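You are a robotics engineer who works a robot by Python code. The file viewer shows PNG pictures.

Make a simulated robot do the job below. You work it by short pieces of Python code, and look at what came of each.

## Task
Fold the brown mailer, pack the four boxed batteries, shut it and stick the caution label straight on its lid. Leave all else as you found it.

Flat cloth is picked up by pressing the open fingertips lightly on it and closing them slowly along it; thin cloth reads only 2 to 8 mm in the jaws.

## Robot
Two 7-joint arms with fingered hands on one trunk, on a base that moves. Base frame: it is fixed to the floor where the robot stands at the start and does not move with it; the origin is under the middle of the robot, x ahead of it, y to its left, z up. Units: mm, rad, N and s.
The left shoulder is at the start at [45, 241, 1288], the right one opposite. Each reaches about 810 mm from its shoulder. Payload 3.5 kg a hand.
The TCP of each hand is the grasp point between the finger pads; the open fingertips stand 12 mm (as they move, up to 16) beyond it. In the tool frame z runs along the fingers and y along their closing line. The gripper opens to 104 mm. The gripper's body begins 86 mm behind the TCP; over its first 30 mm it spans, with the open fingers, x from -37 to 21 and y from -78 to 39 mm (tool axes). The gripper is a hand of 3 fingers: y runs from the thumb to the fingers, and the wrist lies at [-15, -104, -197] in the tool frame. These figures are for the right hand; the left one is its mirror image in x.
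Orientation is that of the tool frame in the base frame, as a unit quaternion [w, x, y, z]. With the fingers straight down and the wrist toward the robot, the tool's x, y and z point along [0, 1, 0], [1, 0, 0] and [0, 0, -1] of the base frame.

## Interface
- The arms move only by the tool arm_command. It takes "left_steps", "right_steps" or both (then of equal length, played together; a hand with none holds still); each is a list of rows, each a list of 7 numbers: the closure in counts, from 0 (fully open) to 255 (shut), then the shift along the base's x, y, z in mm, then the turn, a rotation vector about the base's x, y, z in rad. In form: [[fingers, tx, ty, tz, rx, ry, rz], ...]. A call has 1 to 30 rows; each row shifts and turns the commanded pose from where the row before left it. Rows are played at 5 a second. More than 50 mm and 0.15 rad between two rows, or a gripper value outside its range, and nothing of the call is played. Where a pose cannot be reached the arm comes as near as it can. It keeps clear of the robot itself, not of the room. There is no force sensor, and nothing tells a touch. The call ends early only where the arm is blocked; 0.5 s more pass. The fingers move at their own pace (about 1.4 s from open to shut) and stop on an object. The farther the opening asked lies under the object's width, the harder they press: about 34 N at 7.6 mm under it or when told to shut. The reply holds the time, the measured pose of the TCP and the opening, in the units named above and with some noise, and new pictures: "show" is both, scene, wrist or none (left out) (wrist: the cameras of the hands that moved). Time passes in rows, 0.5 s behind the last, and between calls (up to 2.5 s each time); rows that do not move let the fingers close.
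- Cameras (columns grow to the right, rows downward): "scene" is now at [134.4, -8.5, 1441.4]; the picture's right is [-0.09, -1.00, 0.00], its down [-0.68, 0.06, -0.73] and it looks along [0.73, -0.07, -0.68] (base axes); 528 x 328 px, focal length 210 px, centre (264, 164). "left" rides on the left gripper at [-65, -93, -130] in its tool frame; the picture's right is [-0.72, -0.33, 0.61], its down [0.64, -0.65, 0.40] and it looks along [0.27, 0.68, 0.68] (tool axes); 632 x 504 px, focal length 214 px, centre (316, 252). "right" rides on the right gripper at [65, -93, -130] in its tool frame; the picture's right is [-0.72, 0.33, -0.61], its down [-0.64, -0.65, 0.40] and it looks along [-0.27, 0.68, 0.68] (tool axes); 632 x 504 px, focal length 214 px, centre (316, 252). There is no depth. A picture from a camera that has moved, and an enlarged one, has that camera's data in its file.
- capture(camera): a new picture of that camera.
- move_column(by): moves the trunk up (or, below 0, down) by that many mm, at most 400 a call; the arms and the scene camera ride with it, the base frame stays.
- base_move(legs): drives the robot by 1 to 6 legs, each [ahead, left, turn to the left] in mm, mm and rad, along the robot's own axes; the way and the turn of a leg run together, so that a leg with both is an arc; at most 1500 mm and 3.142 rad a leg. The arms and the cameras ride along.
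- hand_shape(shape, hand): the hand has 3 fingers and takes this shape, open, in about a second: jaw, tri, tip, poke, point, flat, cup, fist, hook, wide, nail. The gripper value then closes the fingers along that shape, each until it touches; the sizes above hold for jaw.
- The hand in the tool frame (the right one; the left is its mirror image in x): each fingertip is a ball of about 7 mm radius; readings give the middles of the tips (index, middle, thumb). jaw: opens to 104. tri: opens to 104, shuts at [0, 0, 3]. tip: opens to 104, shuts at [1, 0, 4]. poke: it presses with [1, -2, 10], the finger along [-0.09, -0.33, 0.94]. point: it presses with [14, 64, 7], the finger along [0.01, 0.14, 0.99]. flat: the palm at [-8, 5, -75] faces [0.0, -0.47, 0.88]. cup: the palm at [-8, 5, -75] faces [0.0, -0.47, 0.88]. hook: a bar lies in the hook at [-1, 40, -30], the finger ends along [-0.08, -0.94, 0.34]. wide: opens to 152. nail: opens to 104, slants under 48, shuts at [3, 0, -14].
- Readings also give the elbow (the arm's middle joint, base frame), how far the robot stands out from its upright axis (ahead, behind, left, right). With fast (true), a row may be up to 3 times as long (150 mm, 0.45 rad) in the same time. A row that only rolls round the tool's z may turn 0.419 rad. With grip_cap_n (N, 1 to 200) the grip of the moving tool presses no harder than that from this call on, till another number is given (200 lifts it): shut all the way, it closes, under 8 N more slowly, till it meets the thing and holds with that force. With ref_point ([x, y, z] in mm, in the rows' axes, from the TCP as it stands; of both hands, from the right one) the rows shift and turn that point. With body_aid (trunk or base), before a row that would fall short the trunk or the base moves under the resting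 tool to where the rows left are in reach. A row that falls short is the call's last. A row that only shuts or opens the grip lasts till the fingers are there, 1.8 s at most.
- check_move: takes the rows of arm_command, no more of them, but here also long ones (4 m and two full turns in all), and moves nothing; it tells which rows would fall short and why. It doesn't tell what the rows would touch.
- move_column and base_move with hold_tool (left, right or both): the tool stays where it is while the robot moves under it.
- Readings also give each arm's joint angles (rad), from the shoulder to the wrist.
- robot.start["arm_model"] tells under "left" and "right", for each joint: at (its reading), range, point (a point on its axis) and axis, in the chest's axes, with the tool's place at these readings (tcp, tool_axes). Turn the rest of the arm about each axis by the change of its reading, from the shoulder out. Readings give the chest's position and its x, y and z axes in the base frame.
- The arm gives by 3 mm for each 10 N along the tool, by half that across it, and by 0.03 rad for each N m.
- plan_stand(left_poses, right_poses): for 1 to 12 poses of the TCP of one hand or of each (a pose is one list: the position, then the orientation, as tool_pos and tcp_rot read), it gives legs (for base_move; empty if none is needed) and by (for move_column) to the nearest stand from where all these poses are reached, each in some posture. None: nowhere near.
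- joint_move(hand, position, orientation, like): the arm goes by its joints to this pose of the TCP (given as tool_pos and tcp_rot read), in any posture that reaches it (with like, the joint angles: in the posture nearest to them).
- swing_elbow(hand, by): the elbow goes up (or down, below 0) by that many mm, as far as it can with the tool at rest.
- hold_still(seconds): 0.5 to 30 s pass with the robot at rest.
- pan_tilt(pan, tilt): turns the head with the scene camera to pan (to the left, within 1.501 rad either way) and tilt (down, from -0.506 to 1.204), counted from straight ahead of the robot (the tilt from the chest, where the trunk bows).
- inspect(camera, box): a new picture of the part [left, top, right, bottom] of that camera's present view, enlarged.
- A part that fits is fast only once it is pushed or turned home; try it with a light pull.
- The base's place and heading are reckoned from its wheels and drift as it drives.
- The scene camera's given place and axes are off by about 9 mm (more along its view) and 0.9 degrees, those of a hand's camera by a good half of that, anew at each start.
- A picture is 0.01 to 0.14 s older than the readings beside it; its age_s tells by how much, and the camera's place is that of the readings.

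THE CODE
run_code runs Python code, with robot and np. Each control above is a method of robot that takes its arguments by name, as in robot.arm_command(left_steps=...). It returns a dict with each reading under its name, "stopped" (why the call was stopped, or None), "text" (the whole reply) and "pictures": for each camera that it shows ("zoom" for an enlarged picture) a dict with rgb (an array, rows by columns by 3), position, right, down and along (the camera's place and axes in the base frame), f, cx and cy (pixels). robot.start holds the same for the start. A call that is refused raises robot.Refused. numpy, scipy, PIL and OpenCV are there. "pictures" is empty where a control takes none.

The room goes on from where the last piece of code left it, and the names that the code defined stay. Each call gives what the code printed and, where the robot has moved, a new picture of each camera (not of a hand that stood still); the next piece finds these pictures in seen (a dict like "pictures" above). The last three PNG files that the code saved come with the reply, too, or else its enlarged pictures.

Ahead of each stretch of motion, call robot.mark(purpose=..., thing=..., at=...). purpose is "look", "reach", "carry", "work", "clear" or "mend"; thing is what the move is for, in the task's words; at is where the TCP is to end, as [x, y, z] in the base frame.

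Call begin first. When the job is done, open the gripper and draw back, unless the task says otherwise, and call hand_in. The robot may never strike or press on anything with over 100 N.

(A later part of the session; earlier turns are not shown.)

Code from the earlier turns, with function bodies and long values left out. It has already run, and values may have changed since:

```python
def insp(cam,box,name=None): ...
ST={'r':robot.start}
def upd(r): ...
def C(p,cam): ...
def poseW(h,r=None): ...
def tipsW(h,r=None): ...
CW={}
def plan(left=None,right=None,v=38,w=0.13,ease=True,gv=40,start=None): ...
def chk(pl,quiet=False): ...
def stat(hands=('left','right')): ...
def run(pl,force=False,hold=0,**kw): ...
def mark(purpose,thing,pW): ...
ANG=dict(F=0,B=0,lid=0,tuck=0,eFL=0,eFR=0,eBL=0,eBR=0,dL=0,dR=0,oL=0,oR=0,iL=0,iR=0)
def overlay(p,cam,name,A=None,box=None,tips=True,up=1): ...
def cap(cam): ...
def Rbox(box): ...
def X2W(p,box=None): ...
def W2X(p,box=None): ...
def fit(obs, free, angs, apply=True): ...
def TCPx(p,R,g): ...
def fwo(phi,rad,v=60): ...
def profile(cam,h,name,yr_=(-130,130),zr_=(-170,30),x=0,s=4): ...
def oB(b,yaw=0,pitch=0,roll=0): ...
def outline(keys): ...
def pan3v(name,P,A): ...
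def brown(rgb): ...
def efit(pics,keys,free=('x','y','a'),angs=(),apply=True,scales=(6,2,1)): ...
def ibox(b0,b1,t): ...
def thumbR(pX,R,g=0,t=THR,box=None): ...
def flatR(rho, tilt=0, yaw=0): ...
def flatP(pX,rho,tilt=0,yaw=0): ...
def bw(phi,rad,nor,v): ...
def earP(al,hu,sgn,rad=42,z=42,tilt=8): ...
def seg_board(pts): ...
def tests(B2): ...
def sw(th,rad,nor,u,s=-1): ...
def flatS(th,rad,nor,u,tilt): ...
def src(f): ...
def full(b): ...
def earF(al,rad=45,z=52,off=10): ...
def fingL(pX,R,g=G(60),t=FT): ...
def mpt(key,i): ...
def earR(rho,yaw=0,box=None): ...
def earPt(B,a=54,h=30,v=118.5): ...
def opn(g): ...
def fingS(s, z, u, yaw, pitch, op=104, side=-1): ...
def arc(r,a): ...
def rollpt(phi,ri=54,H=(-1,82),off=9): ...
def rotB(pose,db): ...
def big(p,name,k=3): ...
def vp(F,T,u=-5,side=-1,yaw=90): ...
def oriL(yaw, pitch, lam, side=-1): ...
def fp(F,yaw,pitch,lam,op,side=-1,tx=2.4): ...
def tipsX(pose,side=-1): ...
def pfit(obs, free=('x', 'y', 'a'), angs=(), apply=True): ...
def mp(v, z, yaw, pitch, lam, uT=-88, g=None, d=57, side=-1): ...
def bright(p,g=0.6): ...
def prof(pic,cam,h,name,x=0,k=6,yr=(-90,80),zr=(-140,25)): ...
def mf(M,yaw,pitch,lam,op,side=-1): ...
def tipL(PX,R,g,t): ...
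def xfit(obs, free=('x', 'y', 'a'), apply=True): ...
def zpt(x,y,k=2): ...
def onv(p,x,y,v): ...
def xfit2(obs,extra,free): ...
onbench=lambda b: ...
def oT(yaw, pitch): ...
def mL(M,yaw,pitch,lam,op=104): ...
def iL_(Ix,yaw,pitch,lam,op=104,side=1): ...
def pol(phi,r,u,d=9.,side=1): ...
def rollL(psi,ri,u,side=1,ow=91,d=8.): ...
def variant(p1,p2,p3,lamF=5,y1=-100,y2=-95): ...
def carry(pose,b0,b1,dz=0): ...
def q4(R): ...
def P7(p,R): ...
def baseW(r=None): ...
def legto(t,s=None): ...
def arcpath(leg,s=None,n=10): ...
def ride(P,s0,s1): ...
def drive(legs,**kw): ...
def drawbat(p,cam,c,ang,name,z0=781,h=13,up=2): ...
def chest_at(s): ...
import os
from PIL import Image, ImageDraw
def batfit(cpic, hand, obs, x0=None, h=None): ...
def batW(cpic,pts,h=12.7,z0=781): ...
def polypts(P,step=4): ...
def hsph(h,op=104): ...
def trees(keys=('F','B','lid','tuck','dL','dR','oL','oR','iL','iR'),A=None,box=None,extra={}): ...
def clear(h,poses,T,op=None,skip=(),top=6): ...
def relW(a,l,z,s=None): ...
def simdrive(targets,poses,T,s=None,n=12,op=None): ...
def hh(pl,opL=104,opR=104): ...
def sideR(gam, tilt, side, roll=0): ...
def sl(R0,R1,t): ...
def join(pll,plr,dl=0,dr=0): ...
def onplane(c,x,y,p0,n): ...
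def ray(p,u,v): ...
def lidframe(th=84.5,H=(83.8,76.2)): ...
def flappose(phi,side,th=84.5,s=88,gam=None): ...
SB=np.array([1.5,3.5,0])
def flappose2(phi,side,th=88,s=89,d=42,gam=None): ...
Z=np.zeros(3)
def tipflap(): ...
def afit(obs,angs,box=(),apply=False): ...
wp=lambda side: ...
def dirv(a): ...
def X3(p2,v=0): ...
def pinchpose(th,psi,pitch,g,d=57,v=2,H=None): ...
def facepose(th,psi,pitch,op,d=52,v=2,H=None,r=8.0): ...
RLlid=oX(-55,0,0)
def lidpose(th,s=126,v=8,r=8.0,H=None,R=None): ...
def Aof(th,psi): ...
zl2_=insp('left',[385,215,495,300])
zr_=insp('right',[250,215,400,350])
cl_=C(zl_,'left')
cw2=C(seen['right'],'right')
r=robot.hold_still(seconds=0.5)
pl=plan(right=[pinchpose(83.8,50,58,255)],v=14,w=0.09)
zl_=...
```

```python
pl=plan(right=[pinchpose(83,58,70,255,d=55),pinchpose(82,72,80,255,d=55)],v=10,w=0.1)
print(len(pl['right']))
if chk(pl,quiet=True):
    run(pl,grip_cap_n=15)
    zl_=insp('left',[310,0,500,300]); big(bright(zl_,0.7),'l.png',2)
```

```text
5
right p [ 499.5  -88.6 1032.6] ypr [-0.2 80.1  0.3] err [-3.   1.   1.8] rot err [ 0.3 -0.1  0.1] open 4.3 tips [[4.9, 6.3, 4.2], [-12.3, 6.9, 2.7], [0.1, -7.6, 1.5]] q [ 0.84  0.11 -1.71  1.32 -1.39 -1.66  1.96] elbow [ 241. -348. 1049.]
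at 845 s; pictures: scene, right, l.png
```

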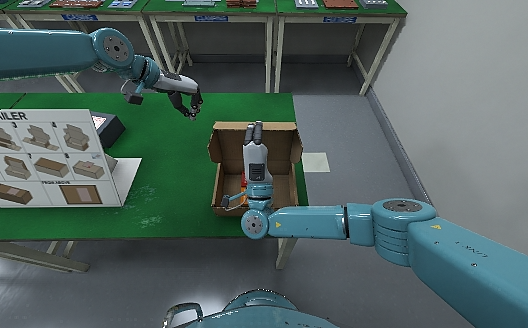

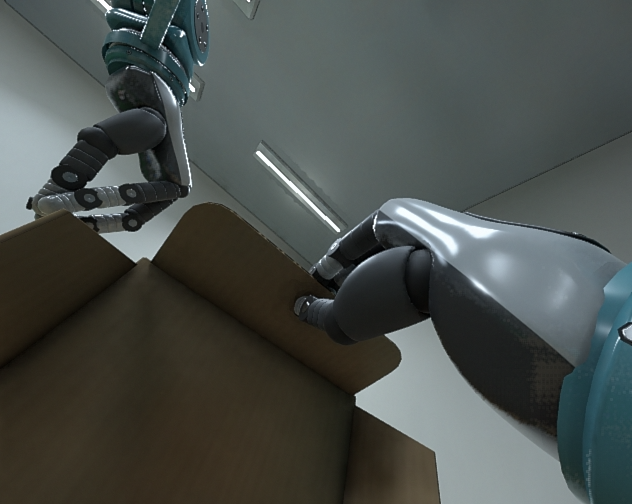

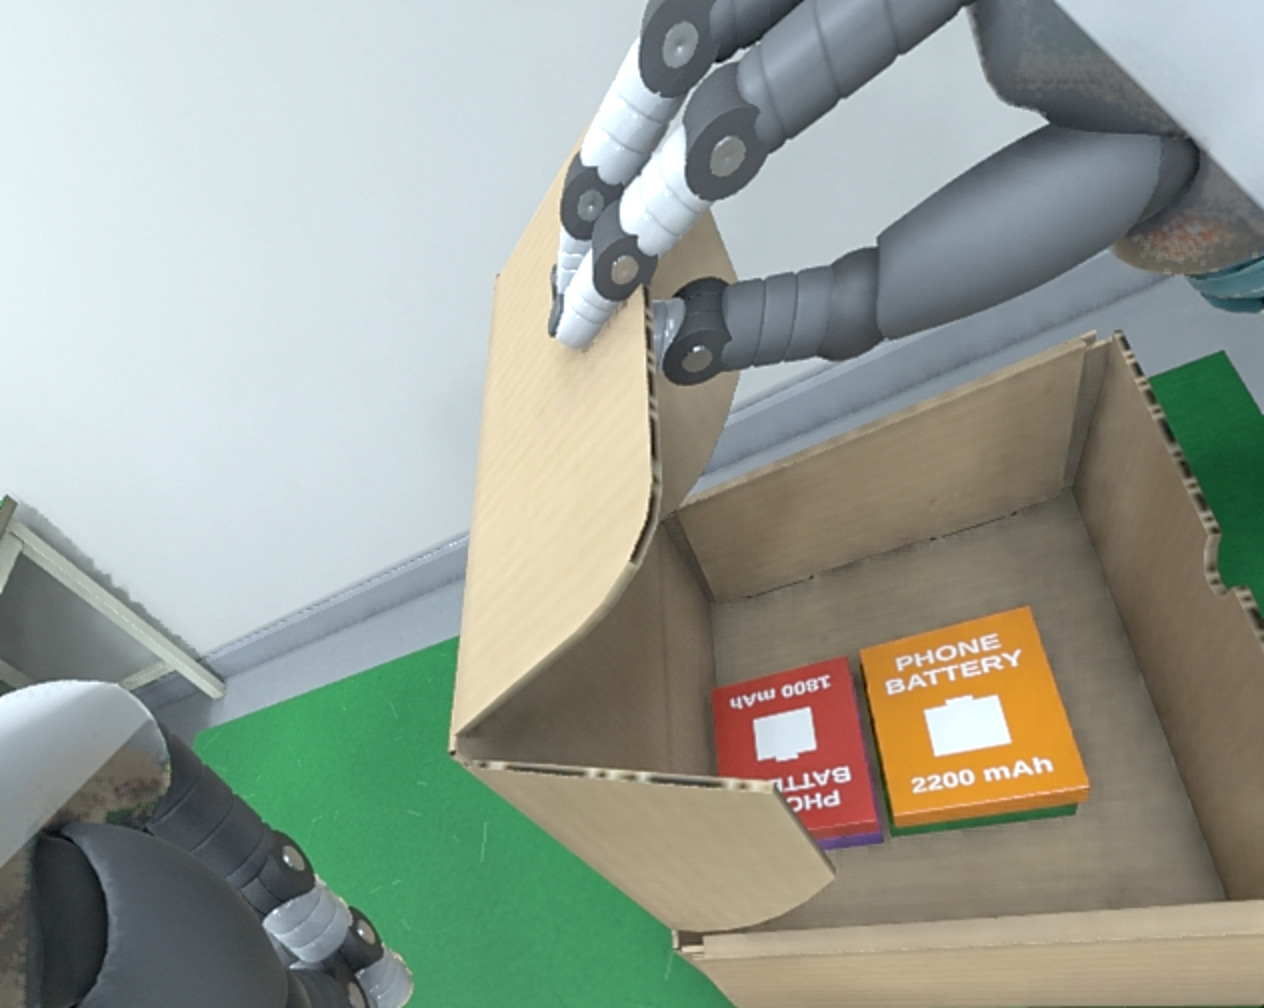

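```python
cl_=C(zl_,'left'); cw2=C(seen['right'],'right')
ANG['tuck']=70; ANG['lid']=-2
A_,B_=afit([(cl_,Z,(455,745),'lid',2),(cl_,Z,(497,277),'lid',1),(cl_,Z,(772,787),'dL',5),(cl_,Z,(835,872),'dL',4),(cl_,Z,(655,500),'tuck',4),(cl_,Z,(634,562),'tuck',5),(cl_,Z,(677,945),'B',2),(cl_,Z,(1120,335),'F',1),(cl_,Z,(1072,490),None,[-77.5,-113,0]),(cl_,Z,(713,602),None,[77.5,-113,0])],['dL','lid','tuck','B'],['u','v'])
print([W2X(t).round(1) for t in tipsW('right')])
right=[pinchpose(82.5,86,83,255,d=54),pinchpose(83,100,84,255,d=54)]
left=[(X2W([128,100,218]),RLlid,255),(X2W([124,20,205]),RLlid,255),lidpose(83,r=11)]
plr=plan(right=right,v=8)['right']; pll=plan(left=left,v=30)['left']
print(len(plr),len(pll)); pl=join(pll,plr,dl=1)
Tn=trees(A=Aof(83,90))
print(clear('left',pl['left'],Tn,op=0),clear('right',pl['right'],trees(A=Aof(83,100)),op=0,skip=('tipI','tipM','tipT','f1','t1')),hh(pl,0,0))
chk(pl)
```

```text
{'dL': 75.9, 'lid': -2.0, 'tuck': 68.8, 'B': 84.7, 'u': 453.1, 'v': -91.6} res [-0.5  0.7  0.1 -0.1 -1.8 -0.5 -1.   0.   0.8 -2.4  0.7 -0.1  0.7  0.  -1.  -3.7  3.5  1.6 -4.4  4.3]
[array([ 54.2,   7.8, 255.8]), array([ 52.7,  -9.4, 256.3]), array([ 51. ,   3.1, 242. ])]
5 7
[(-7.9, 7, ('t1', 'tuck')), (-7.4, 7, ('t1', 'lid')), (4.5, 7, ('tipT', 'lid')), (8.2, 7, ('tipI', 'lid')), (10.7, 7, ('f1', 'tuck')), (11.5, 7, ('f1', 'lid'))] [(13.4, 0, ('t2', 'tuck')), (22.3, 7, ('wrist', 'F')), (24.7, 7, ('cam', 'F')), (26.1, 7, ('camarm', 'F')), (34.8, 4, ('body2', 'F')), (37.5, 7, ('f2', 'tuck'))] (36.2, 7, 't2', 'tipI')
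check: every row is in reach
left fingertips at the last pose, as now bent (base frame): [[732.0, -532.0, 984.0], [748.0, -524.0, 982.0], [738.0, -524.0, 985.0]]
right fingertips at the last pose, as now bent (base frame): [[671.0, -541.0, 1010.0], [675.0, -560.0, 1011.0], [672.0, -548.0, 997.0]]
at 848 s; pictures: scene
```

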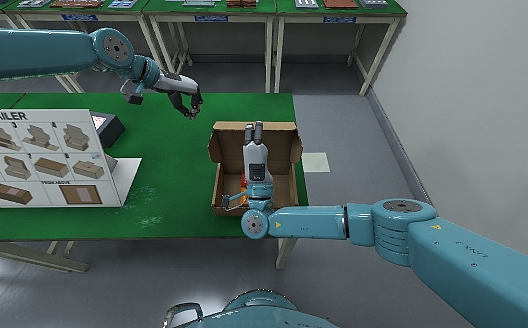

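```python
left=[(X2W([130,100,218]),RLlid,255),(X2W([128,25,206]),RLlid,255),lidpose(83,r=18)]
pll=plan(left=left,v=30)['left']; pl=join(pll,plr,dl=1)
print(clear('left',pl['left'],Tn,op=0))
if chk(pl,quiet=True):
    run(pl,grip_cap_n=15)
    ANG['tuck']=100; ANG['lid']=83-ANG['B']
    pl_=cap('left'); overlay(bright(pl_,0.7),'left','l.png',up=2)
```

```text
[(-1.4, 7, ('t1', 'tuck')), (-0.5, 7, ('t1', 'lid')), (10.9, 7, ('t2', 'lid')), (11.5, 7, ('tipT', 'lid')), (11.9, 7, ('t2', 'tuck')), (15.2, 7, ('tipI', 'lid'))]
left p [572.6 -84.8 987.3] ypr [-55.   -8.1   0.1] err [ 0.3 -0.9  2.5] rot err [ 0.1  0.  -0. ] open 0.0 tips [[-6.4, -1.1, 1.4], [11.9, 5.6, 5.9], [4.3, -1.6, 2.2]] q [ 1.79  0.22 -2.17  1.18  2.13 -0.48 -0.27] elbow [ 333.  180. 1298.]
right p [ 493.3  -89.6 1004.9] ypr [ 0.4 83.8  0.3] err [-2.1 -0.1  1. ] rot err [0.3 0.2 0.6] open 4.2 tips [[6.8, 4.0, 2.7], [-10.5, 5.4, 2.0], [1.6, -8.0, 2.0]] q [ 0.79  0.05 -1.74  1.12 -1.47 -1.71  2.09] elbow [ 229. -331. 1038.]
at 854 s; pictures: scene, right, left, l.png
```

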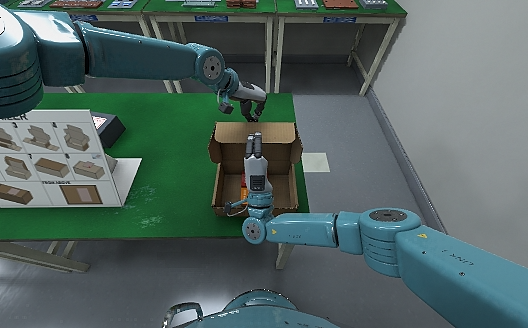

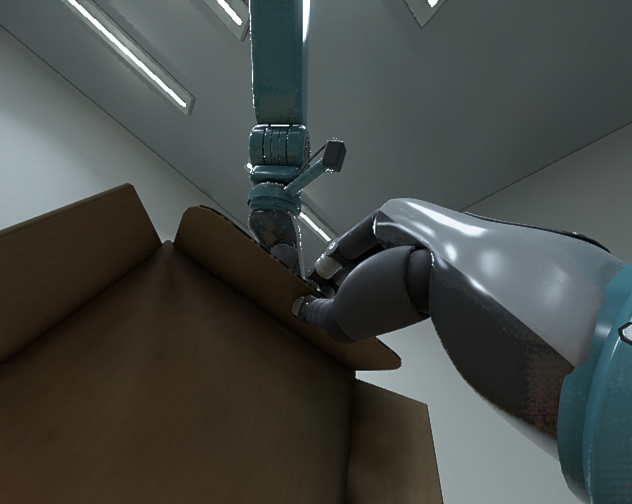

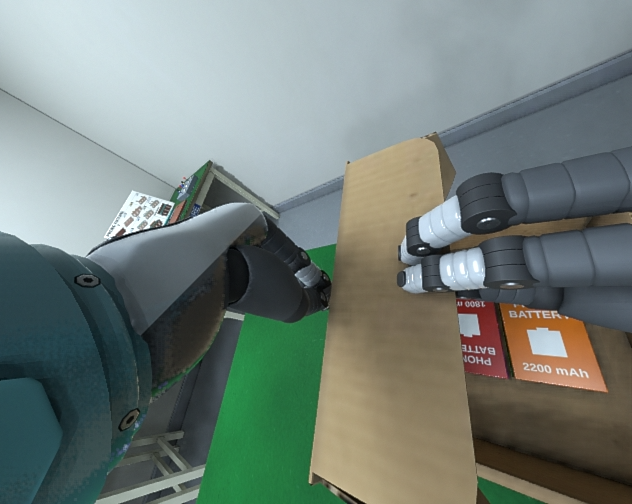

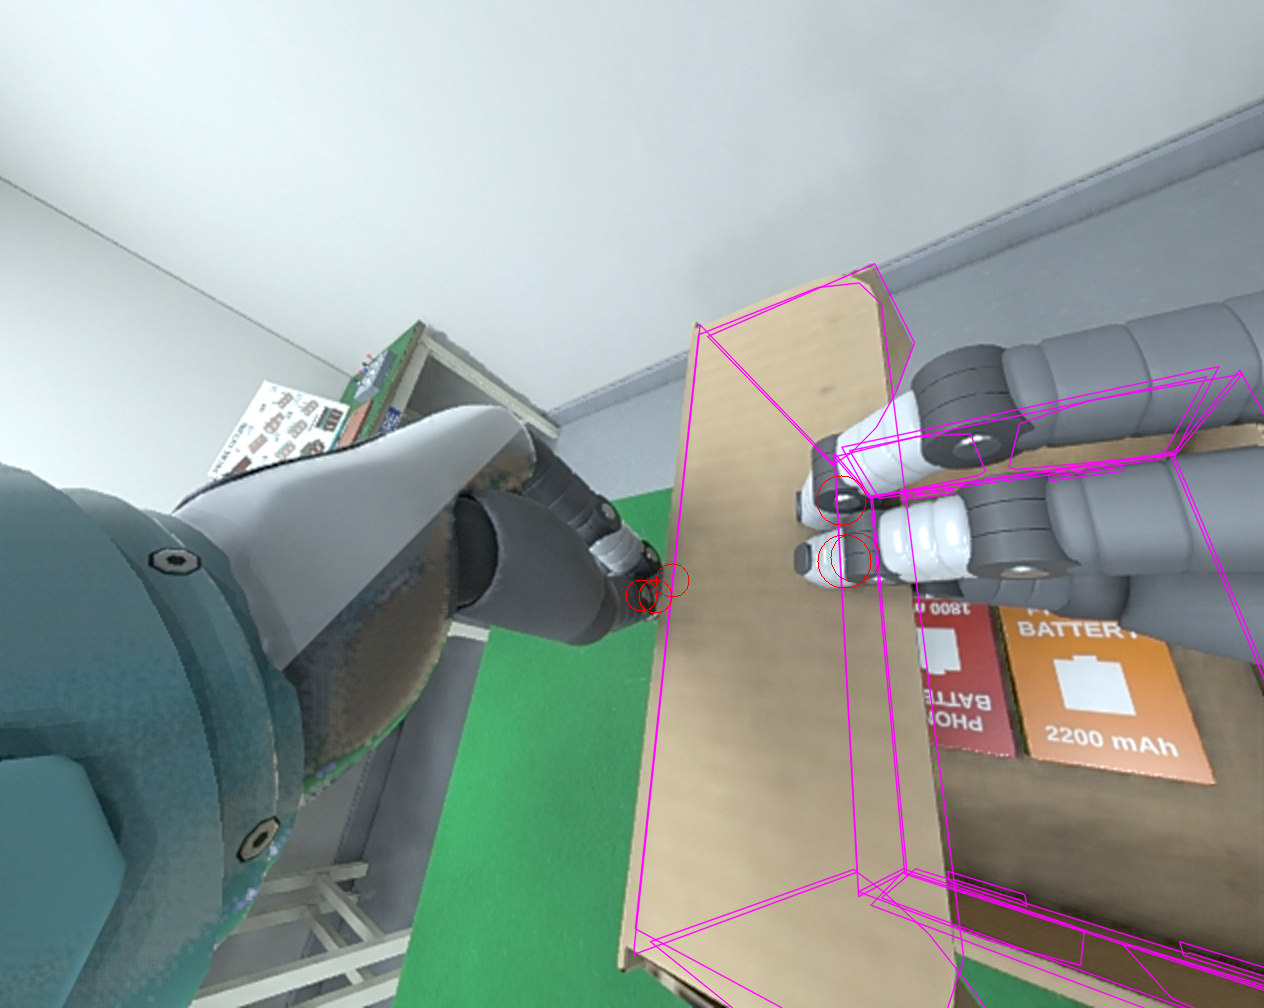

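```python
print([W2X(t).round(1) for t in tipsW('right')], W2X(CW['right'][0]).round(1))
steps=[(83,100,78,12,54,18),(84,100,67,26,53,16),(87,100,53,40,52,13),(92,100,40,50,51,11),(101,100,32,50,51,9),(110,100,30,50,50,8),(119,100,30,50,50,7.5)]
right=[facepose(t,ps,pi,op,d=d,r=7) for t,ps,pi,op,d,r in steps]
left=[lidpose(t,r=r) for t,ps,pi,op,d,r in steps]
def rows2(wl,wr,n):
    out={'left':[],'right':[]}
    for h,W_ in (('left',wl),('right',wr)):
        a=CW[h]
        for b,k in zip(W_,n):
            for i in range(1,k+1):
                t=i/k; out[h].append((a[0]+(b[0]-a[0])*t,sl(a[1],b[1],t),a[2]+(b[2]-a[2])*t))
            a=b
    return out
pl=rows2(left,right,[2,2,2,2,2,2,2])
for (t,ps,pi,op,d,r),a,b in zip(steps,left,right):
    Tn=trees(A=Aof(t,ps))
    print(t,W2X(b[0]).round(0),round(b[2]),clear('right',[b],Tn,skip=('tipI','tipM'),top=3),clear('left',[a],Tn,op=0,top=2))
print(hh(pl,0,50)); chk(pl)
```

```text
[array([ 46.1,   8.7, 226. ]), array([ 45.6,  -8.7, 227.3]), array([ 45.9,   3.6, 214. ])] [ 45.7   2.  220.9]
83 [ 44.   2. 215.] 226 [(11.4, 0, ('tipT', 'tuck')), (15.3, 0, ('f1', 'tuck')), (15.9, 0, ('t1', 'tuck'))] [(-1.5, 0, ('t1', 'tuck')), (-0.5, 0, ('t1', 'lid'))]
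84 [ 38.   2. 209.] 191 [(17.7, 0, ('f1', 'tuck')), (23.0, 0, ('tipT', 'tuck')), (24.9, 0, ('t1', 'tuck'))] [(-3.0, 0, ('t1', 'tuck')), (-2.1, 0, ('t1', 'lid'))]
87 [ 24.   2. 204.] 157 [(21.4, 0, ('f1', 'tuck')), (30.7, 0, ('tipT', 'tuck')), (33.8, 0, ('t1', 'tuck'))] [(-4.3, 0, ('t1', 'tuck')), (-3.6, 0, ('t1', 'lid'))]
92 [  4.   2. 200.] 132 [(24.2, 0, ('f1', 'tuck')), (36.1, 0, ('tipT', 'tuck')), (40.9, 0, ('t1', 'tuck'))] [(-3.8, 0, ('t1', 'tuck')), (-3.1, 0, ('t1', 'lid'))]
101 [-21.   2. 193.] 132 [(25.4, 0, ('f1', 'tuck')), (35.1, 0, ('tipT', 'tuck')), (43.1, 0, ('t1', 'tuck'))] [(-1.5, 0, ('t1', 'tuck')), (-0.8, 0, ('t1', 'lid'))]
110 [-40.   2. 181.] 132 [(24.8, 0, ('f1', 'tuck')), (35.0, 0, ('tipT', 'tuck')), (44.8, 0, ('t1', 'tuck'))] [(1.5, 0, ('t1', 'tuck')), (1.8, 0, ('tipT', 'lid'))]
119 [-58.   2. 164.] 132 [(23.6, 0, ('f1', 'tuck')), (36.7, 0, ('tipT', 'tuck')), (41.1, 0, ('f1', 'lid'))] [(1.4, 0, ('tipT', 'lid')), (4.5, 0, ('tipI', 'lid'))]
(29.5, 7, 'cam', 'knuckle')
check: every row is in reach
left fingertips at the last pose, as now bent (base frame): [[651.0, -549.0, 977.0], [668.0, -541.0, 975.0], [657.0, -541.0, 978.0]]
right fingertips at the last pose, as now bent (base frame): [[572.0, -565.0, 948.0], [576.0, -580.0, 949.0], [563.0, -572.0, 941.0]]
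at 856 s; pictures: scene
```

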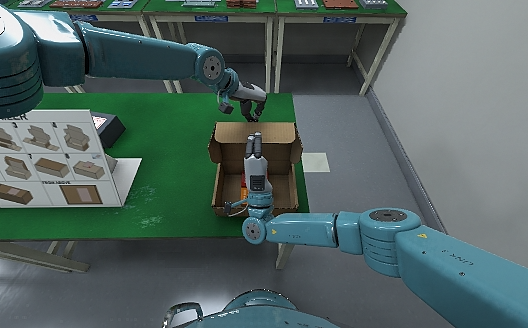

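```python
mark('work','lid of the mailer',facepose(152,101,30,50)[0])
pl=rows2(left[:6],right[:6],[2,2,2,2,2,2])
run(pl,grip_cap_n=15)
ANG['tuck']=100; ANG['lid']=110-ANG['B']
pl_=cap('left'); overlay(bright(pl_,0.7),'left','l.png',up=2)
pr=cap('right'); overlay(bright(pr,0.6),'right','r.png',up=2)
```

```text
left p [502.8 -85.7 987.4] ypr [-55.2  -8.    0.1] err [-0.2 -2.2  2.3] rot err [ 0.  -0.1 -0.2] open 0.0 tips [[-2.2, -4.1, 1.8], [11.7, 5.7, 6.2], [6.9, -0.9, 1.2]] q [ 1.98  0.25 -2.37  1.58  1.76 -0.26  0.28] elbow [ 321.  193. 1349.]
right p [408.3 -89.7 964.3] ypr [-0.2 29.8 -0. ] err [-1.  -0.8  0.8] rot err [-0.   0.2  0.1] open 49.8 tips [[5.8, 30.9, 3.7], [-11.3, 32.4, 3.6], [-0.1, -32.4, 3.6]] q [ 0.69  0.22 -1.51  1.98 -0.69 -1.69  1.4 ] elbow [ 206. -383. 1026.]
at 863 s; pictures: scene, right, left, l.png, r.png
```

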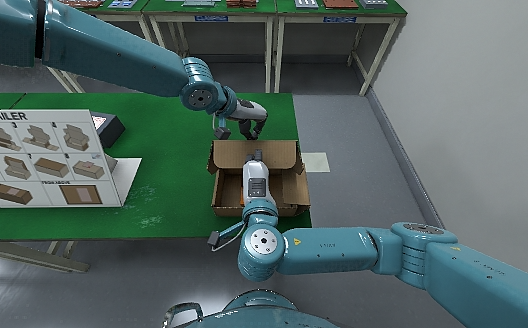

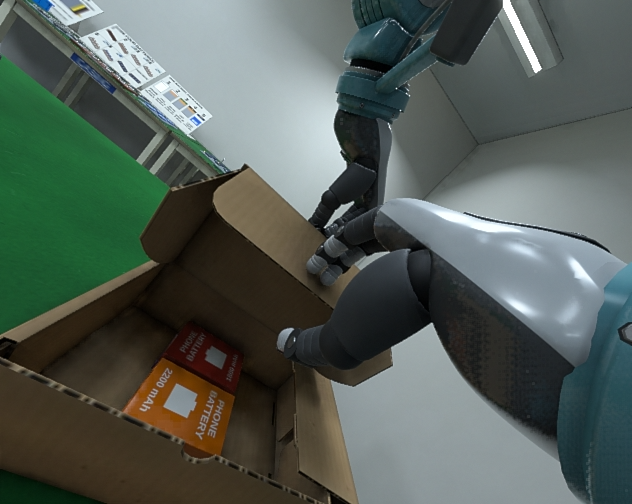

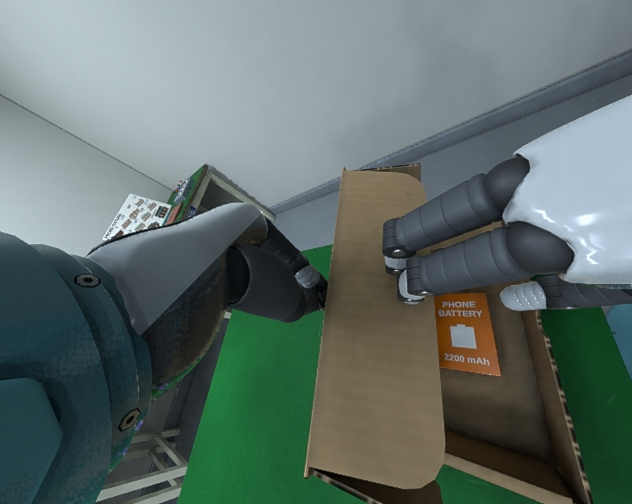

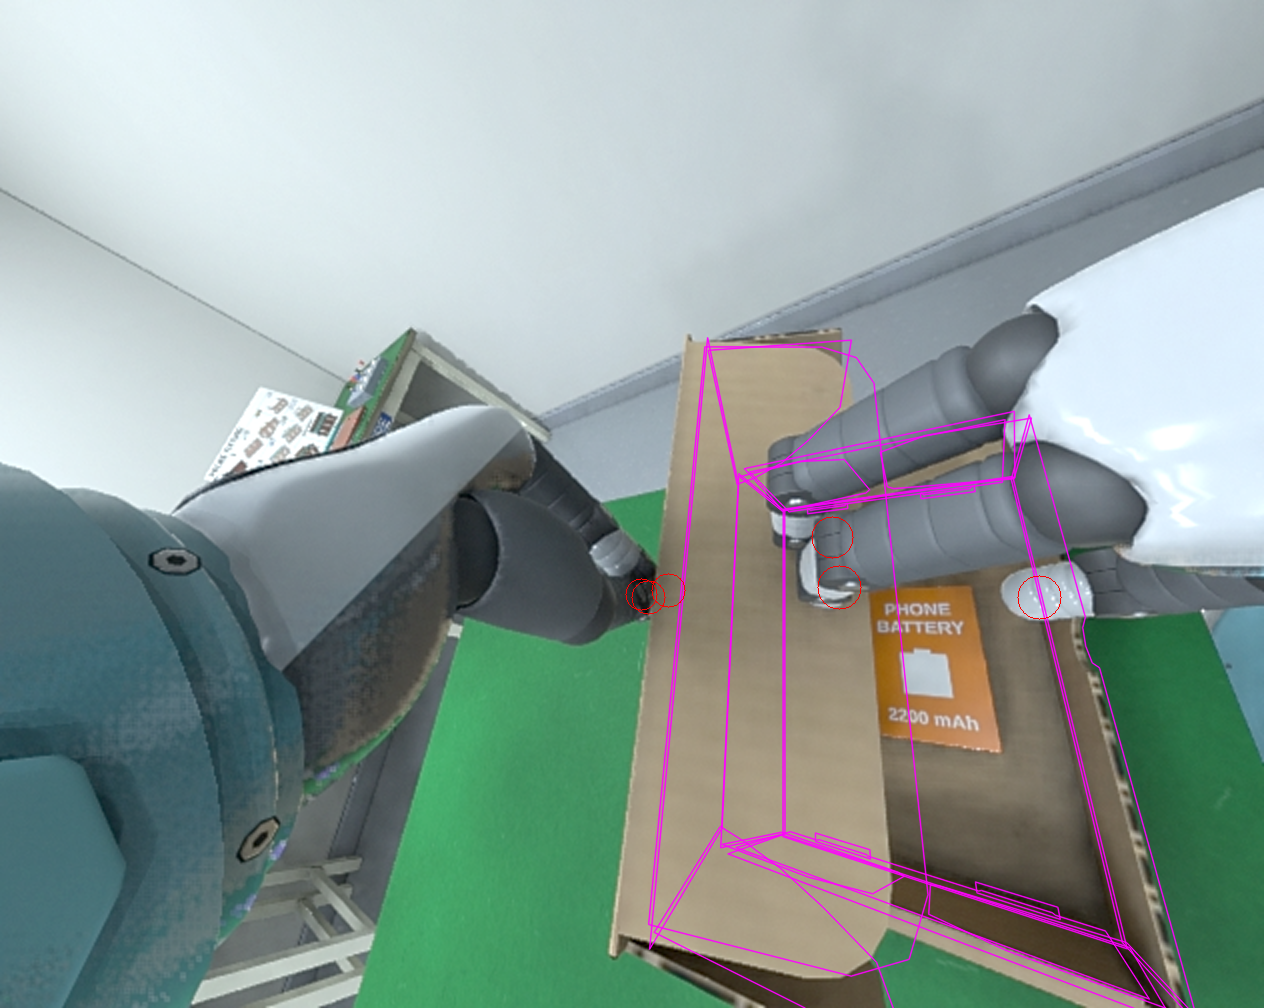

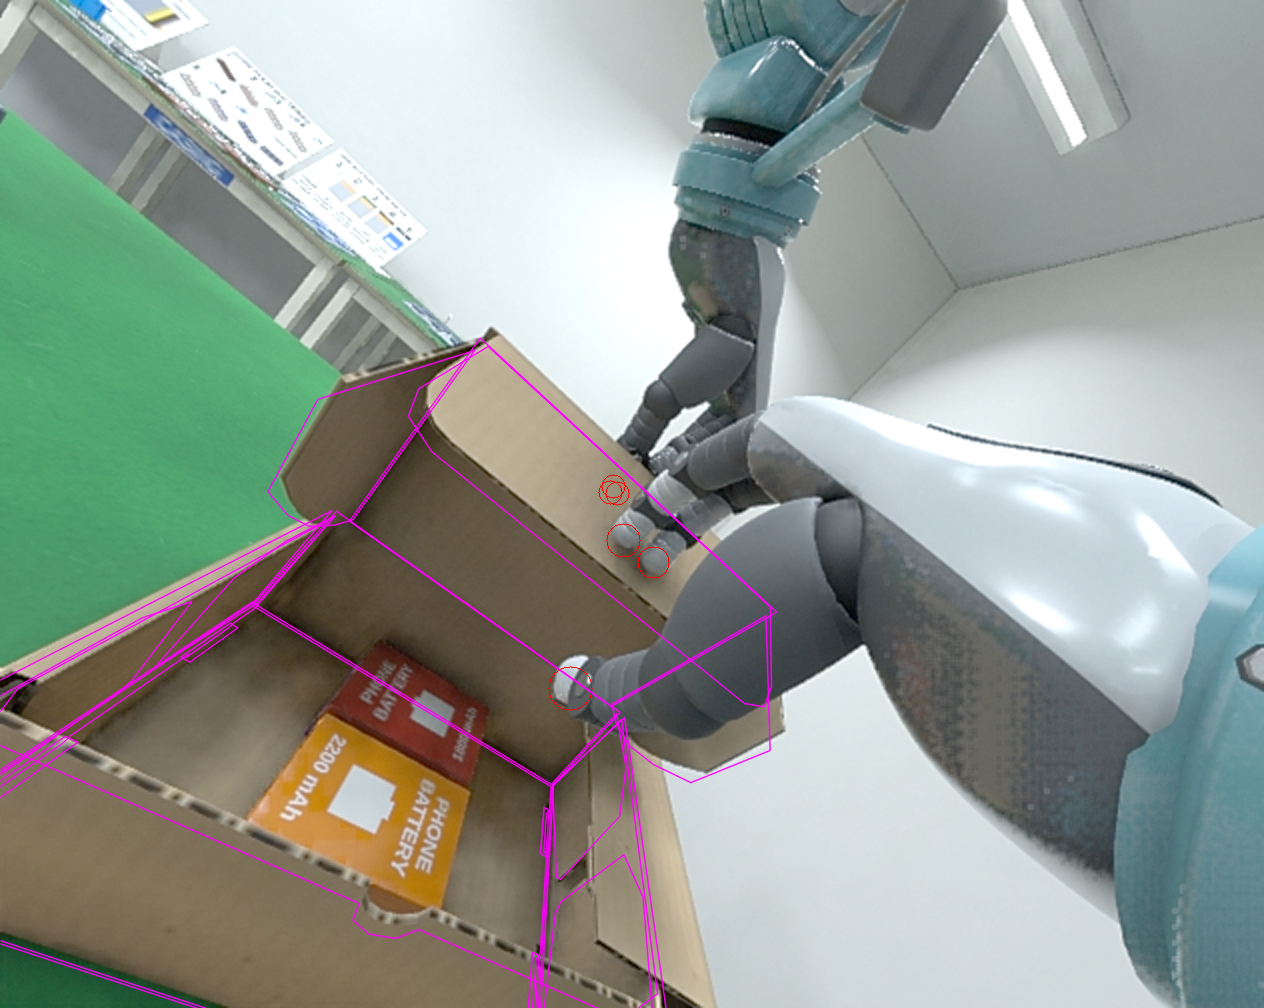

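```python
zr_=insp('right',[250,330,410,504]); big(bright(zr_,0.6),'r.png',2)
zs=insp('scene',[195,130,325,225]); big(bright(zs,0.7),'z1.png',2)
zr2_=insp('right',[0,220,200,390]); big(bright(zr2_,0.6),'z2.png',2)
```

```text
at 868 s; pictures: r.png, z1.png, z2.png
```

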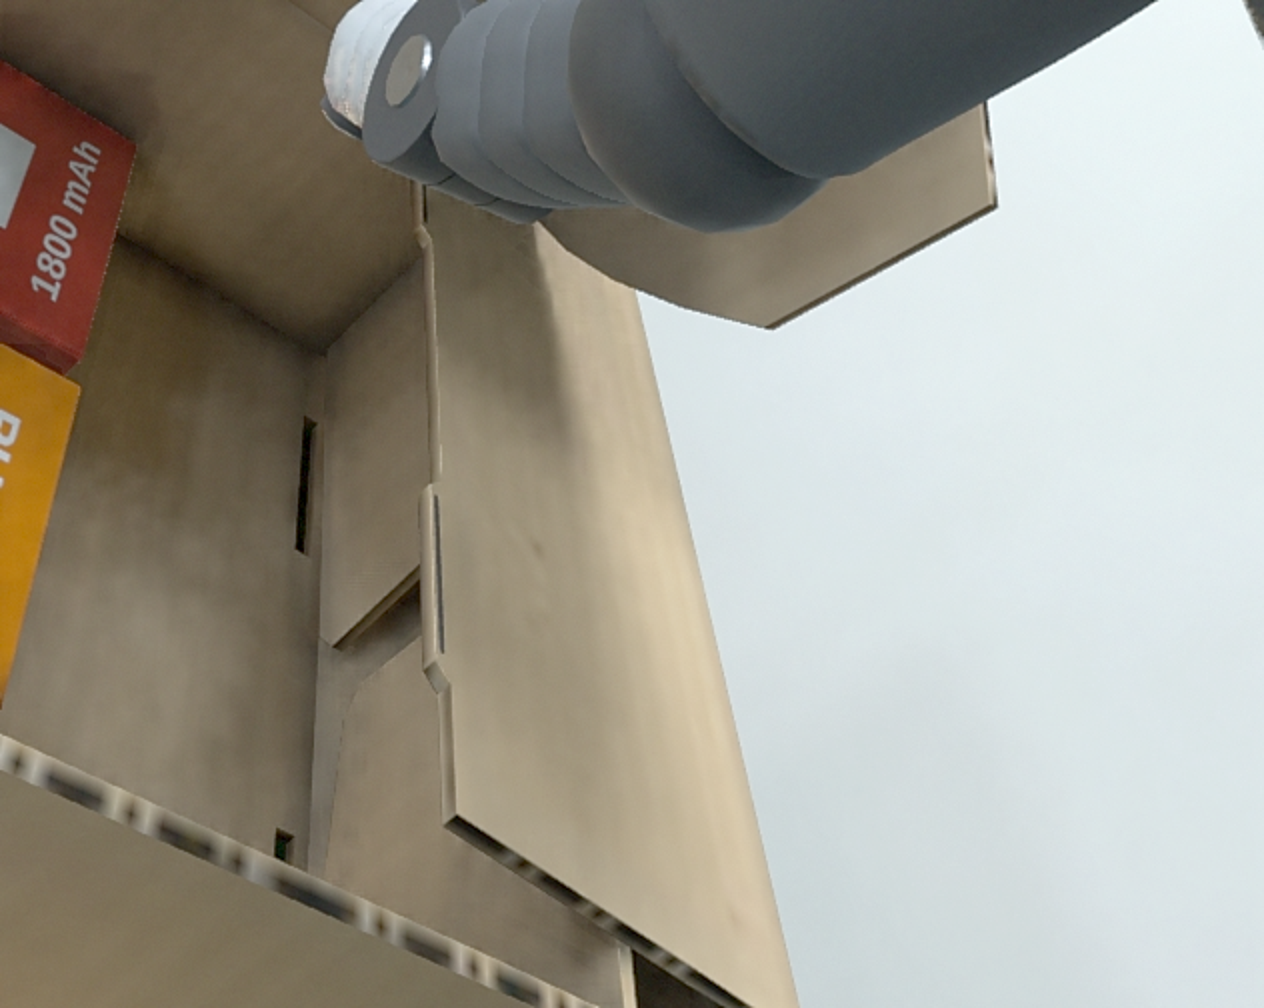

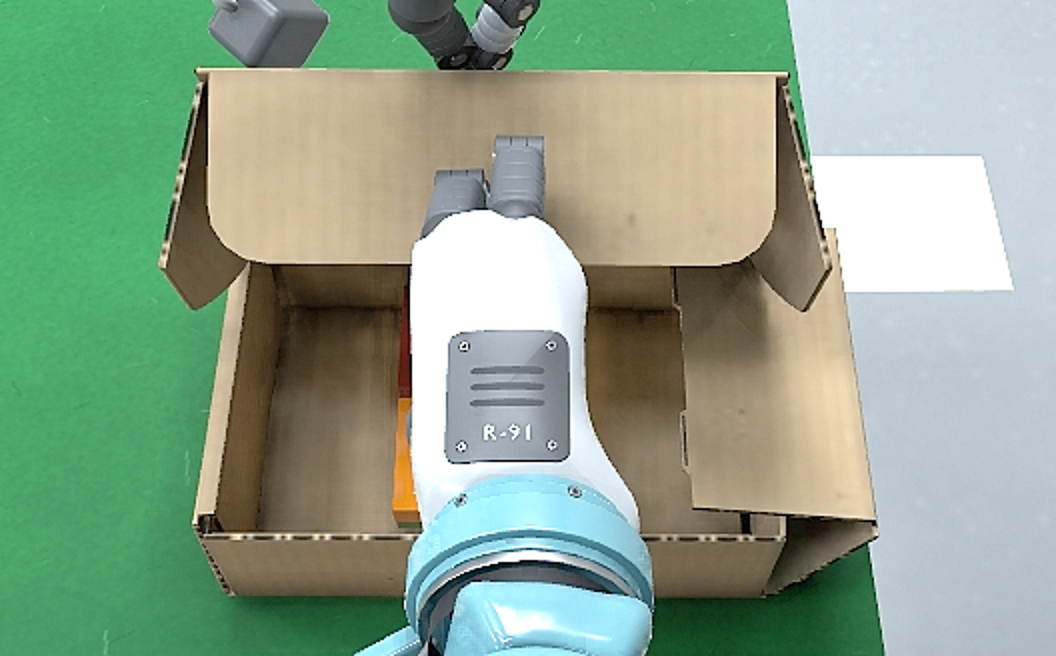

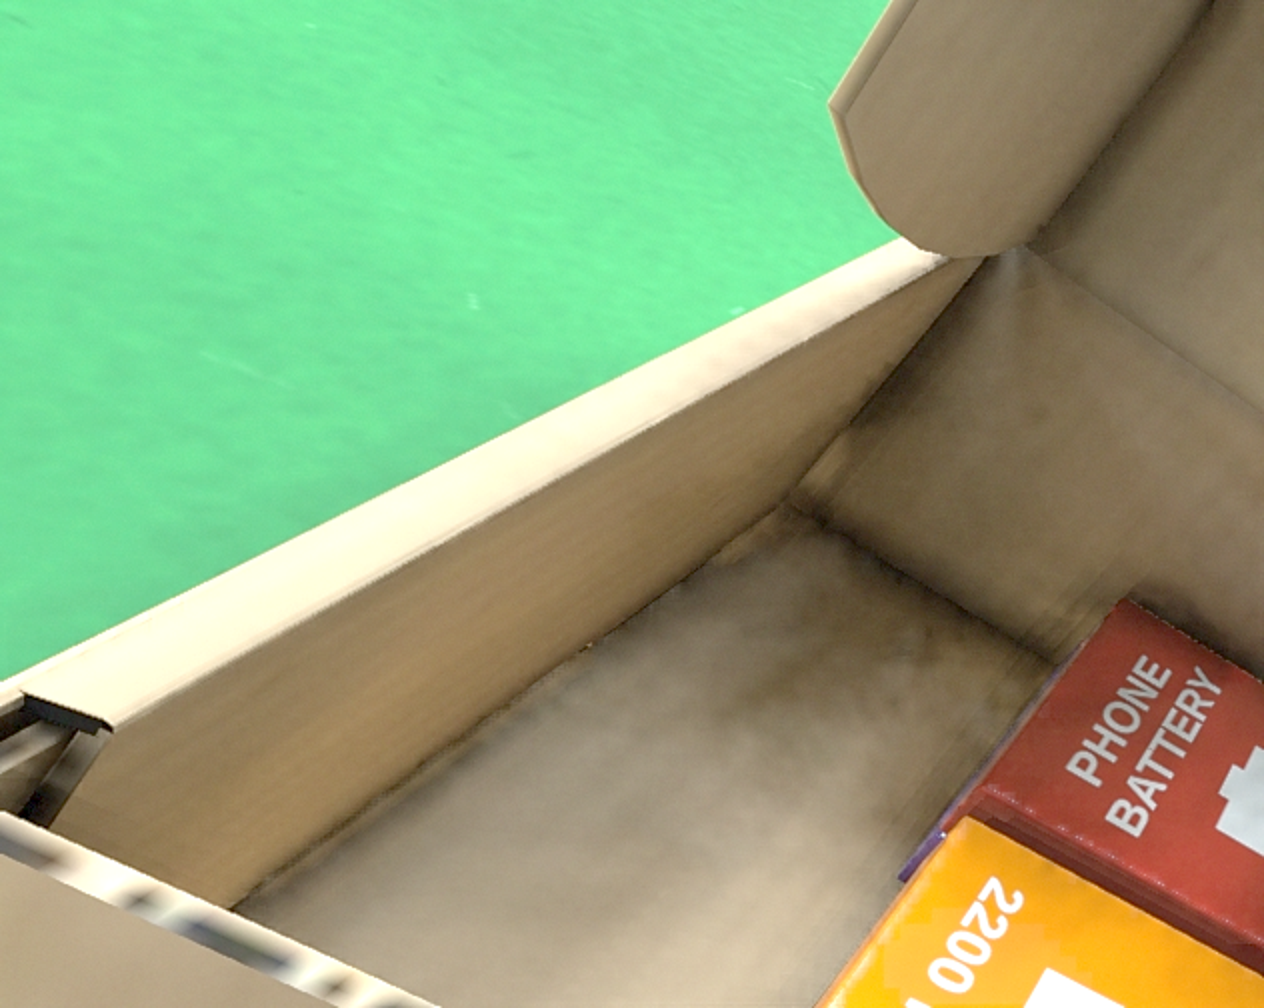

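```python
cs=C(zs,'scene'); crr=C(zr_,'right'); cr2=C(zr2_,'right'); cw=C(pl_,'left'); cw2=C(pr,'right')
ANG.update(oR=60,iR=120)
obs=[(cs,SB,(197,70),'lid',2),(cs,SB,(788,74),'lid',1),(cs,SB,(162,267),'dL',5),(cs,SB,(191,308),'dL',4),(cs,SB,(830,268),'dR',5),(cs,SB,(806,310),'dR',4),(cs,SB,(250,262),'tuck',4),(cs,SB,(730,265),'tuck',3),
(cs,SB,(203,536),'F',7),(cs,SB,(783,539),'F',1),(cs,SB,(232,595),None,[-78.5,121,-2]),(cs,SB,(765,597),None,[-78.5,-121,-2]),(cs,SB,(288,307),None,[77.5,113,0]),(cs,SB,(877,525),'oR',1),(cs,SB,(835,230),'oR',2),(cs,SB,(693,506),'iR',1),
(crr,Z,(995,205),'dR',5),(crr,Z,(772,328),'dR',4),(crr,Z,(448,822),'iR',1),(crr,Z,(325,355),None,[77.5,-117,0]),(cr2,Z,(835,105),'dL',4),(cr2,Z,(790,500),None,[77.5,113,0]),(cr2,Z,(1030,247),'lid',3),
(cw2,Z,(492,332),'lid',2),(cw2,Z,(342,378),'dL',5),(cw2,Z,(367,890),'F',6),(cw2,Z,(432,907),'F',2),(cw,Z,(614,952),'lid',2),(cw,Z,(689,338),'lid',1),(cw,Z,(840,331),'dR',5)]
A_,B_=afit(obs,['dL','dR','lid','tuck','B','F','oR','iR'],['u','v','a','ry','z'])
zr3=insp('right',[125,225,195,285]); big(bright(zr3,0.55),'z3.png',2)
```

```text
{'dL': 76.6, 'dR': 74.0, 'lid': 16.2, 'tuck': 96.4, 'B': 89.9, 'F': 84.8, 'oR': 60.6, 'iR': 116.4, 'u': 448.3, 'v': -91.4, 'a': -0.4, 'ry': 1.3, 'z': 786.5} res [ 1.2  0.3 -0.8  0.7  0.2 -1.3  1.4 -0.5 -0.3 -0.6 -0.6 -0.3  2.3 -1.7 -1.9 -1.6 -0.9 -2.   1.2 -2.  -1.6 -0.1  0.6  0.1 -1.9 -2.   0.8  2.4  0.1 -2.1 -0.4 -0.1 -0.9  0.6 -2.6  0.7 -0.2 -0.3 -2.3
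 -0.2 -1.   0.6 -2.2 -1.4 -1.  -1.4 -0.4 -1.5 -0.4 -0.4  1.8 -0.9 -0.8  3.6  1.4 -2.9  0.5 -2.6  0.7 -3.9]
at 870 s; pictures: z3.png
```

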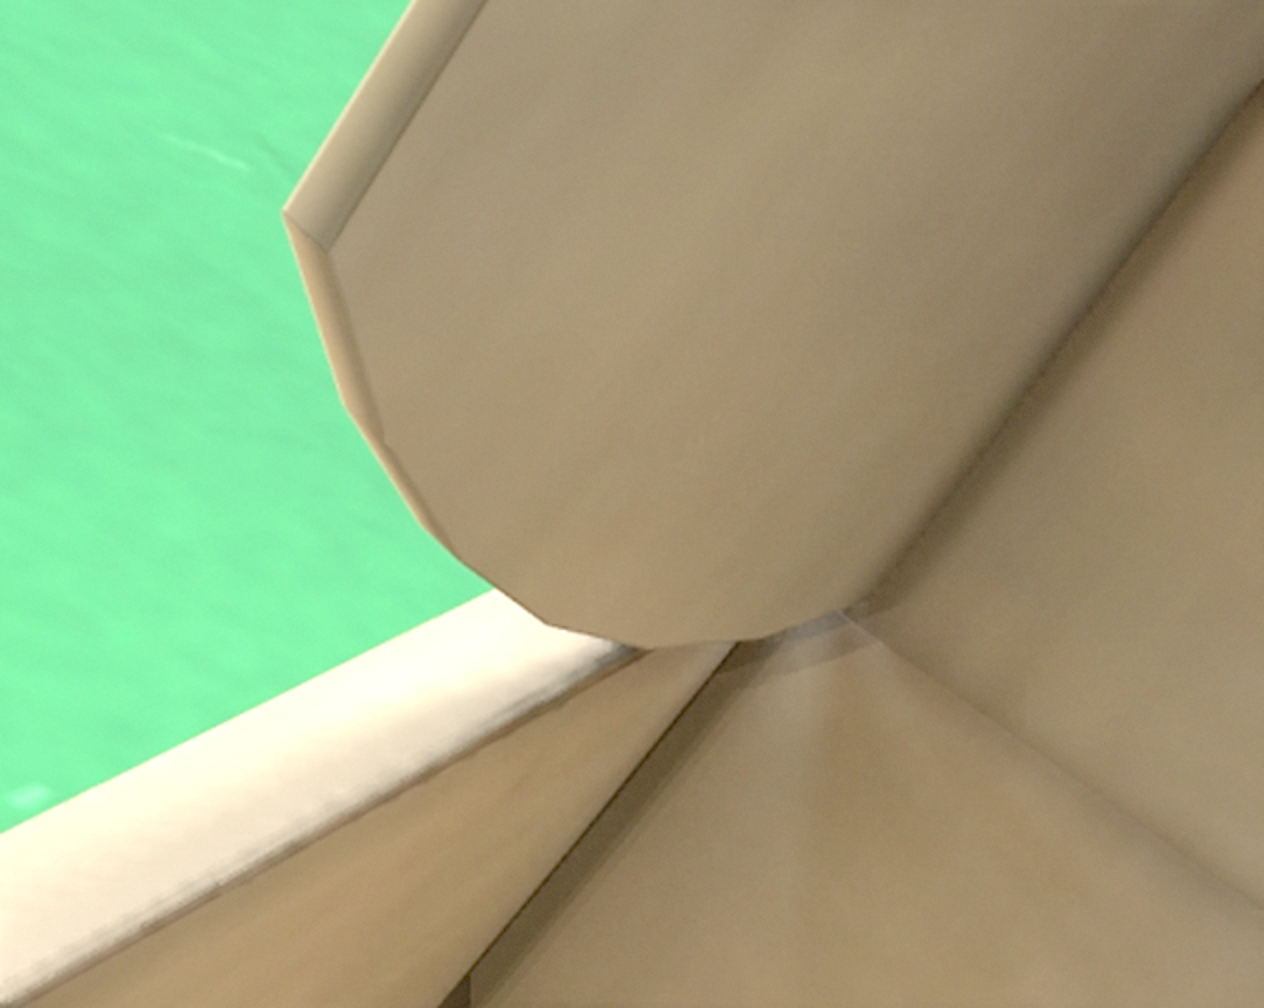

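```python
zt=insp('right',[55,300,135,365]); 
import json,glob
fs=sorted(glob.glob('pics/*_zoom.json'),key=lambda f:int(os.path.basename(f).split('_')[0]))
for f in fs[-45:]:
    j=json.load(open(f)); print(os.path.basename(f),{k:(np.round(v,0).tolist() if k in('position','f') else v) for k,v in j.items() if k in ('position','f','camera','time_s')})
big(bright(zt,0.5),'z1.png',2)
```

```text
819_zoom.json {'position': [947.0, -591.0, 993.0], 'f': 540.0}
826_zoom.json {'position': [388.0, -734.0, 1350.0], 'f': 1722.0}
827_zoom.json {'position': [388.0, -734.0, 1350.0], 'f': 644.0}
828_zoom.json {'position': [605.0, -1058.0, 1019.0], 'f': 540.0}
830_zoom.json {'position': [388.0, -734.0, 1350.0], 'f': 530.0}
831_zoom.json {'position': [388.0, -734.0, 1350.0], 'f': 1378.0}
834_zoom.json {'position': [605.0, -1058.0, 1019.0], 'f': 772.0}
840_zoom.json {'position': [740.0, -266.0, 945.0], 'f': 832.0}
856_zoom.json {'position': [536.0, -484.0, 993.0], 'f': 616.0}
868_zoom.json {'position': [545.0, -482.0, 903.0], 'f': 616.0}
880_zoom.json {'position': [87.0, 290.0, 1408.0], 'f': 861.0}
881_zoom.json {'position': [87.0, 290.0, 1408.0], 'f': 574.0}
882_zoom.json {'position': [271.0, -17.0, 1077.0], 'f': 678.0}
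888_zoom.json {'position': [246.0, 468.0, 943.0], 'f': 801.0}
889_zoom.json {'position': [87.0, 290.0, 1408.0], 'f': 1260.0}
899_zoom.json {'position': [428.0, 324.0, 971.0], 'f': 772.0}
901_zoom.json {'position': [428.0, 324.0, 971.0], 'f': 904.0}
905_zoom.json {'position': [428.0, 324.0, 931.0], 'f': 753.0}
912_zoom.json {'position': [300.0, -647.0, 1408.0], 'f': 459.0}
914_zoom.json {'position': [300.0, -647.0, 1408.0], 'f': 510.0}
915_zoom.json {'position': [300.0, -647.0, 1408.0], 'f': 957.0}
919_zoom.json {'position': [588.0, -662.0, 954.0], 'f': 569.0}
930_zoom.json {'position': [539.0, -487.0, 983.0], 'f': 636.0}
938_zoom.json {'position': [300.0, -648.0, 1408.0], 'f': 1109.0}
944_zoom.json {'position': [564.0, -352.0, 1068.0], 'f': 822.0}
945_zoom.json {'position': [300.0, -648.0, 1408.0], 'f': 645.0}
946_zoom.json {'position': [564.0, -352.0, 1068.0], 'f': 600.0}
947_zoom.json {'position': [660.0, -782.0, 1066.0], 'f': 584.0}
952_zoom.json {'position': [300.0, -648.0, 1408.0], 'f': 492.0}
957_zoom.json {'position': [300.0, -648.0, 1408.0], 'f': 492.0}
962_zoom.json {'position': [300.0, -648.0, 1408.0], 'f': 492.0}
967_zoom.json {'position': [300.0, -648.0, 1408.0], 'f': 492.0}
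969_zoom.json {'position': [595.0, -748.0, 1065.0], 'f': 1544.0}
970_zoom.json {'position': [517.0, -408.0, 1066.0], 'f': 1544.0}
975_zoom.json {'position': [612.0, -494.0, 1181.0], 'f': 540.0}
984_zoom.json {'position': [591.0, -348.0, 1140.0], 'f': 360.0}
985_zoom.json {'position': [591.0, -348.0, 1140.0], 'f': 1232.0}
986_zoom.json {'position': [510.0, -518.0, 1070.0], 'f': 801.0}
992_zoom.json {'position': [591.0, -348.0, 1140.0], 'f': 360.0}
997_zoom.json {'position': [593.0, -348.0, 1138.0], 'f': 360.0}
1013_zoom.json {'position': [421.0, -538.0, 1009.0], 'f': 621.0}
1014_zoom.json {'position': [300.0, -648.0, 1408.0], 'f': 725.0}
1015_zoom.json {'position': [421.0, -538.0, 1009.0], 'f': 636.0}
1016_zoom.json {'position': [421.0, -538.0, 1009.0], 'f': 1802.0}
1017_zoom.json {'position': [421.0, -538.0, 1009.0], 'f': 1663.0}
at 872 s; pictures: z1.png
```

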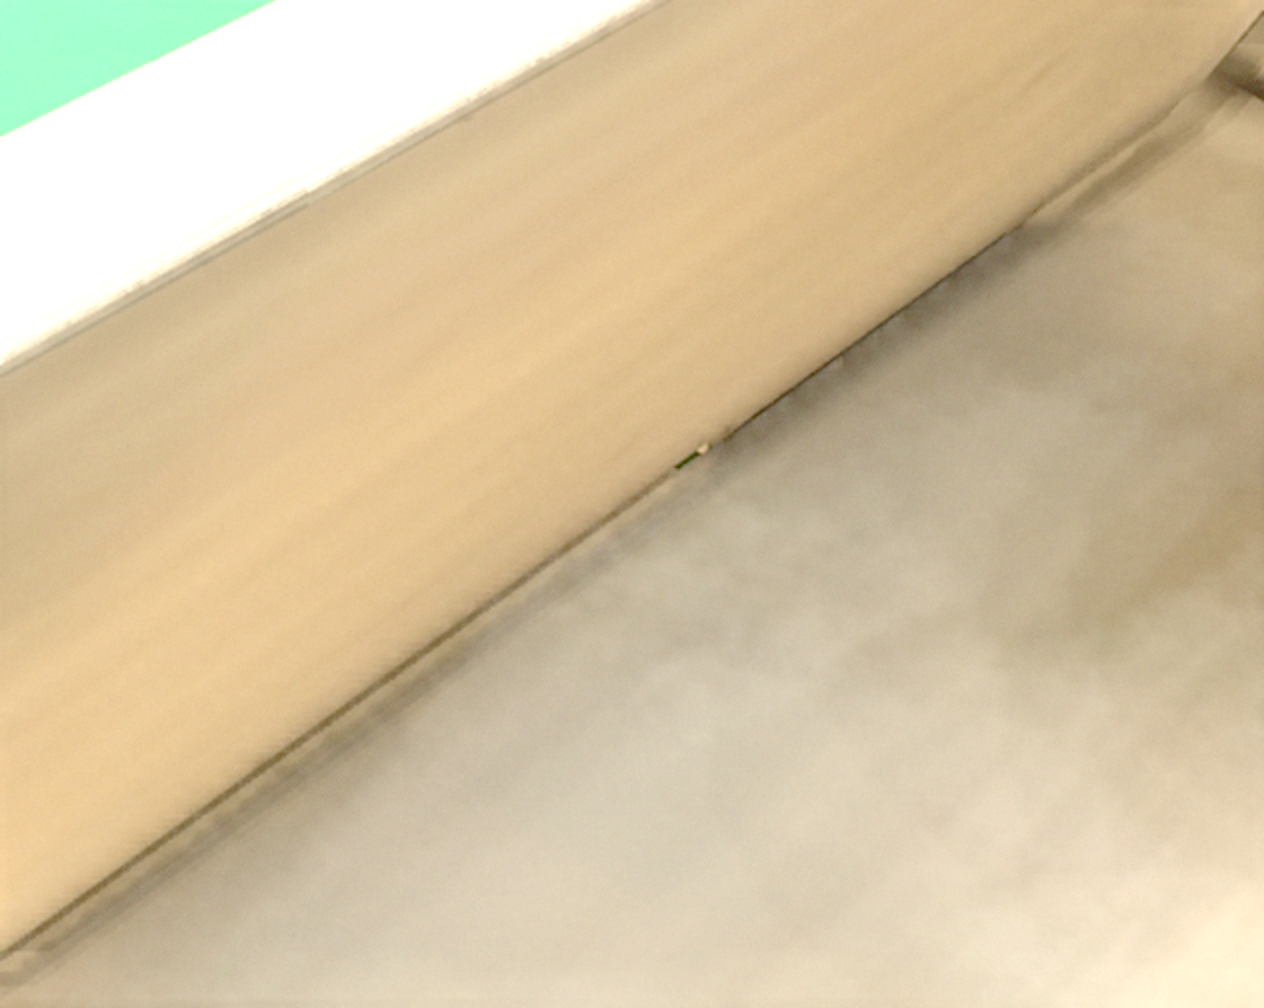

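```python
def ld(n,box,k):
    im=Image.open(f'pics/{n}_zoom.png').convert('RGB').crop(box); a=(np.asarray(im)/255.)**0.6
    return Image.fromarray((a*255).astype(np.uint8)).resize((im.width*k,im.height*k),Image.BICUBIC)
M_=Image.new('RGB',(1500,1050))
M_.paste(ld(856,(160,0,320,175),4),(0,0)); M_.paste(ld(930,(110,20,270,150),4),(660,0)); M_.paste(ld(919,(320,0,450,140),3),(660,560)); M_.paste(ld(997,(345,235,545,315),3),(0,730))
M_.save('a.png')
```

```text
at 872 s; pictures: a.png
```

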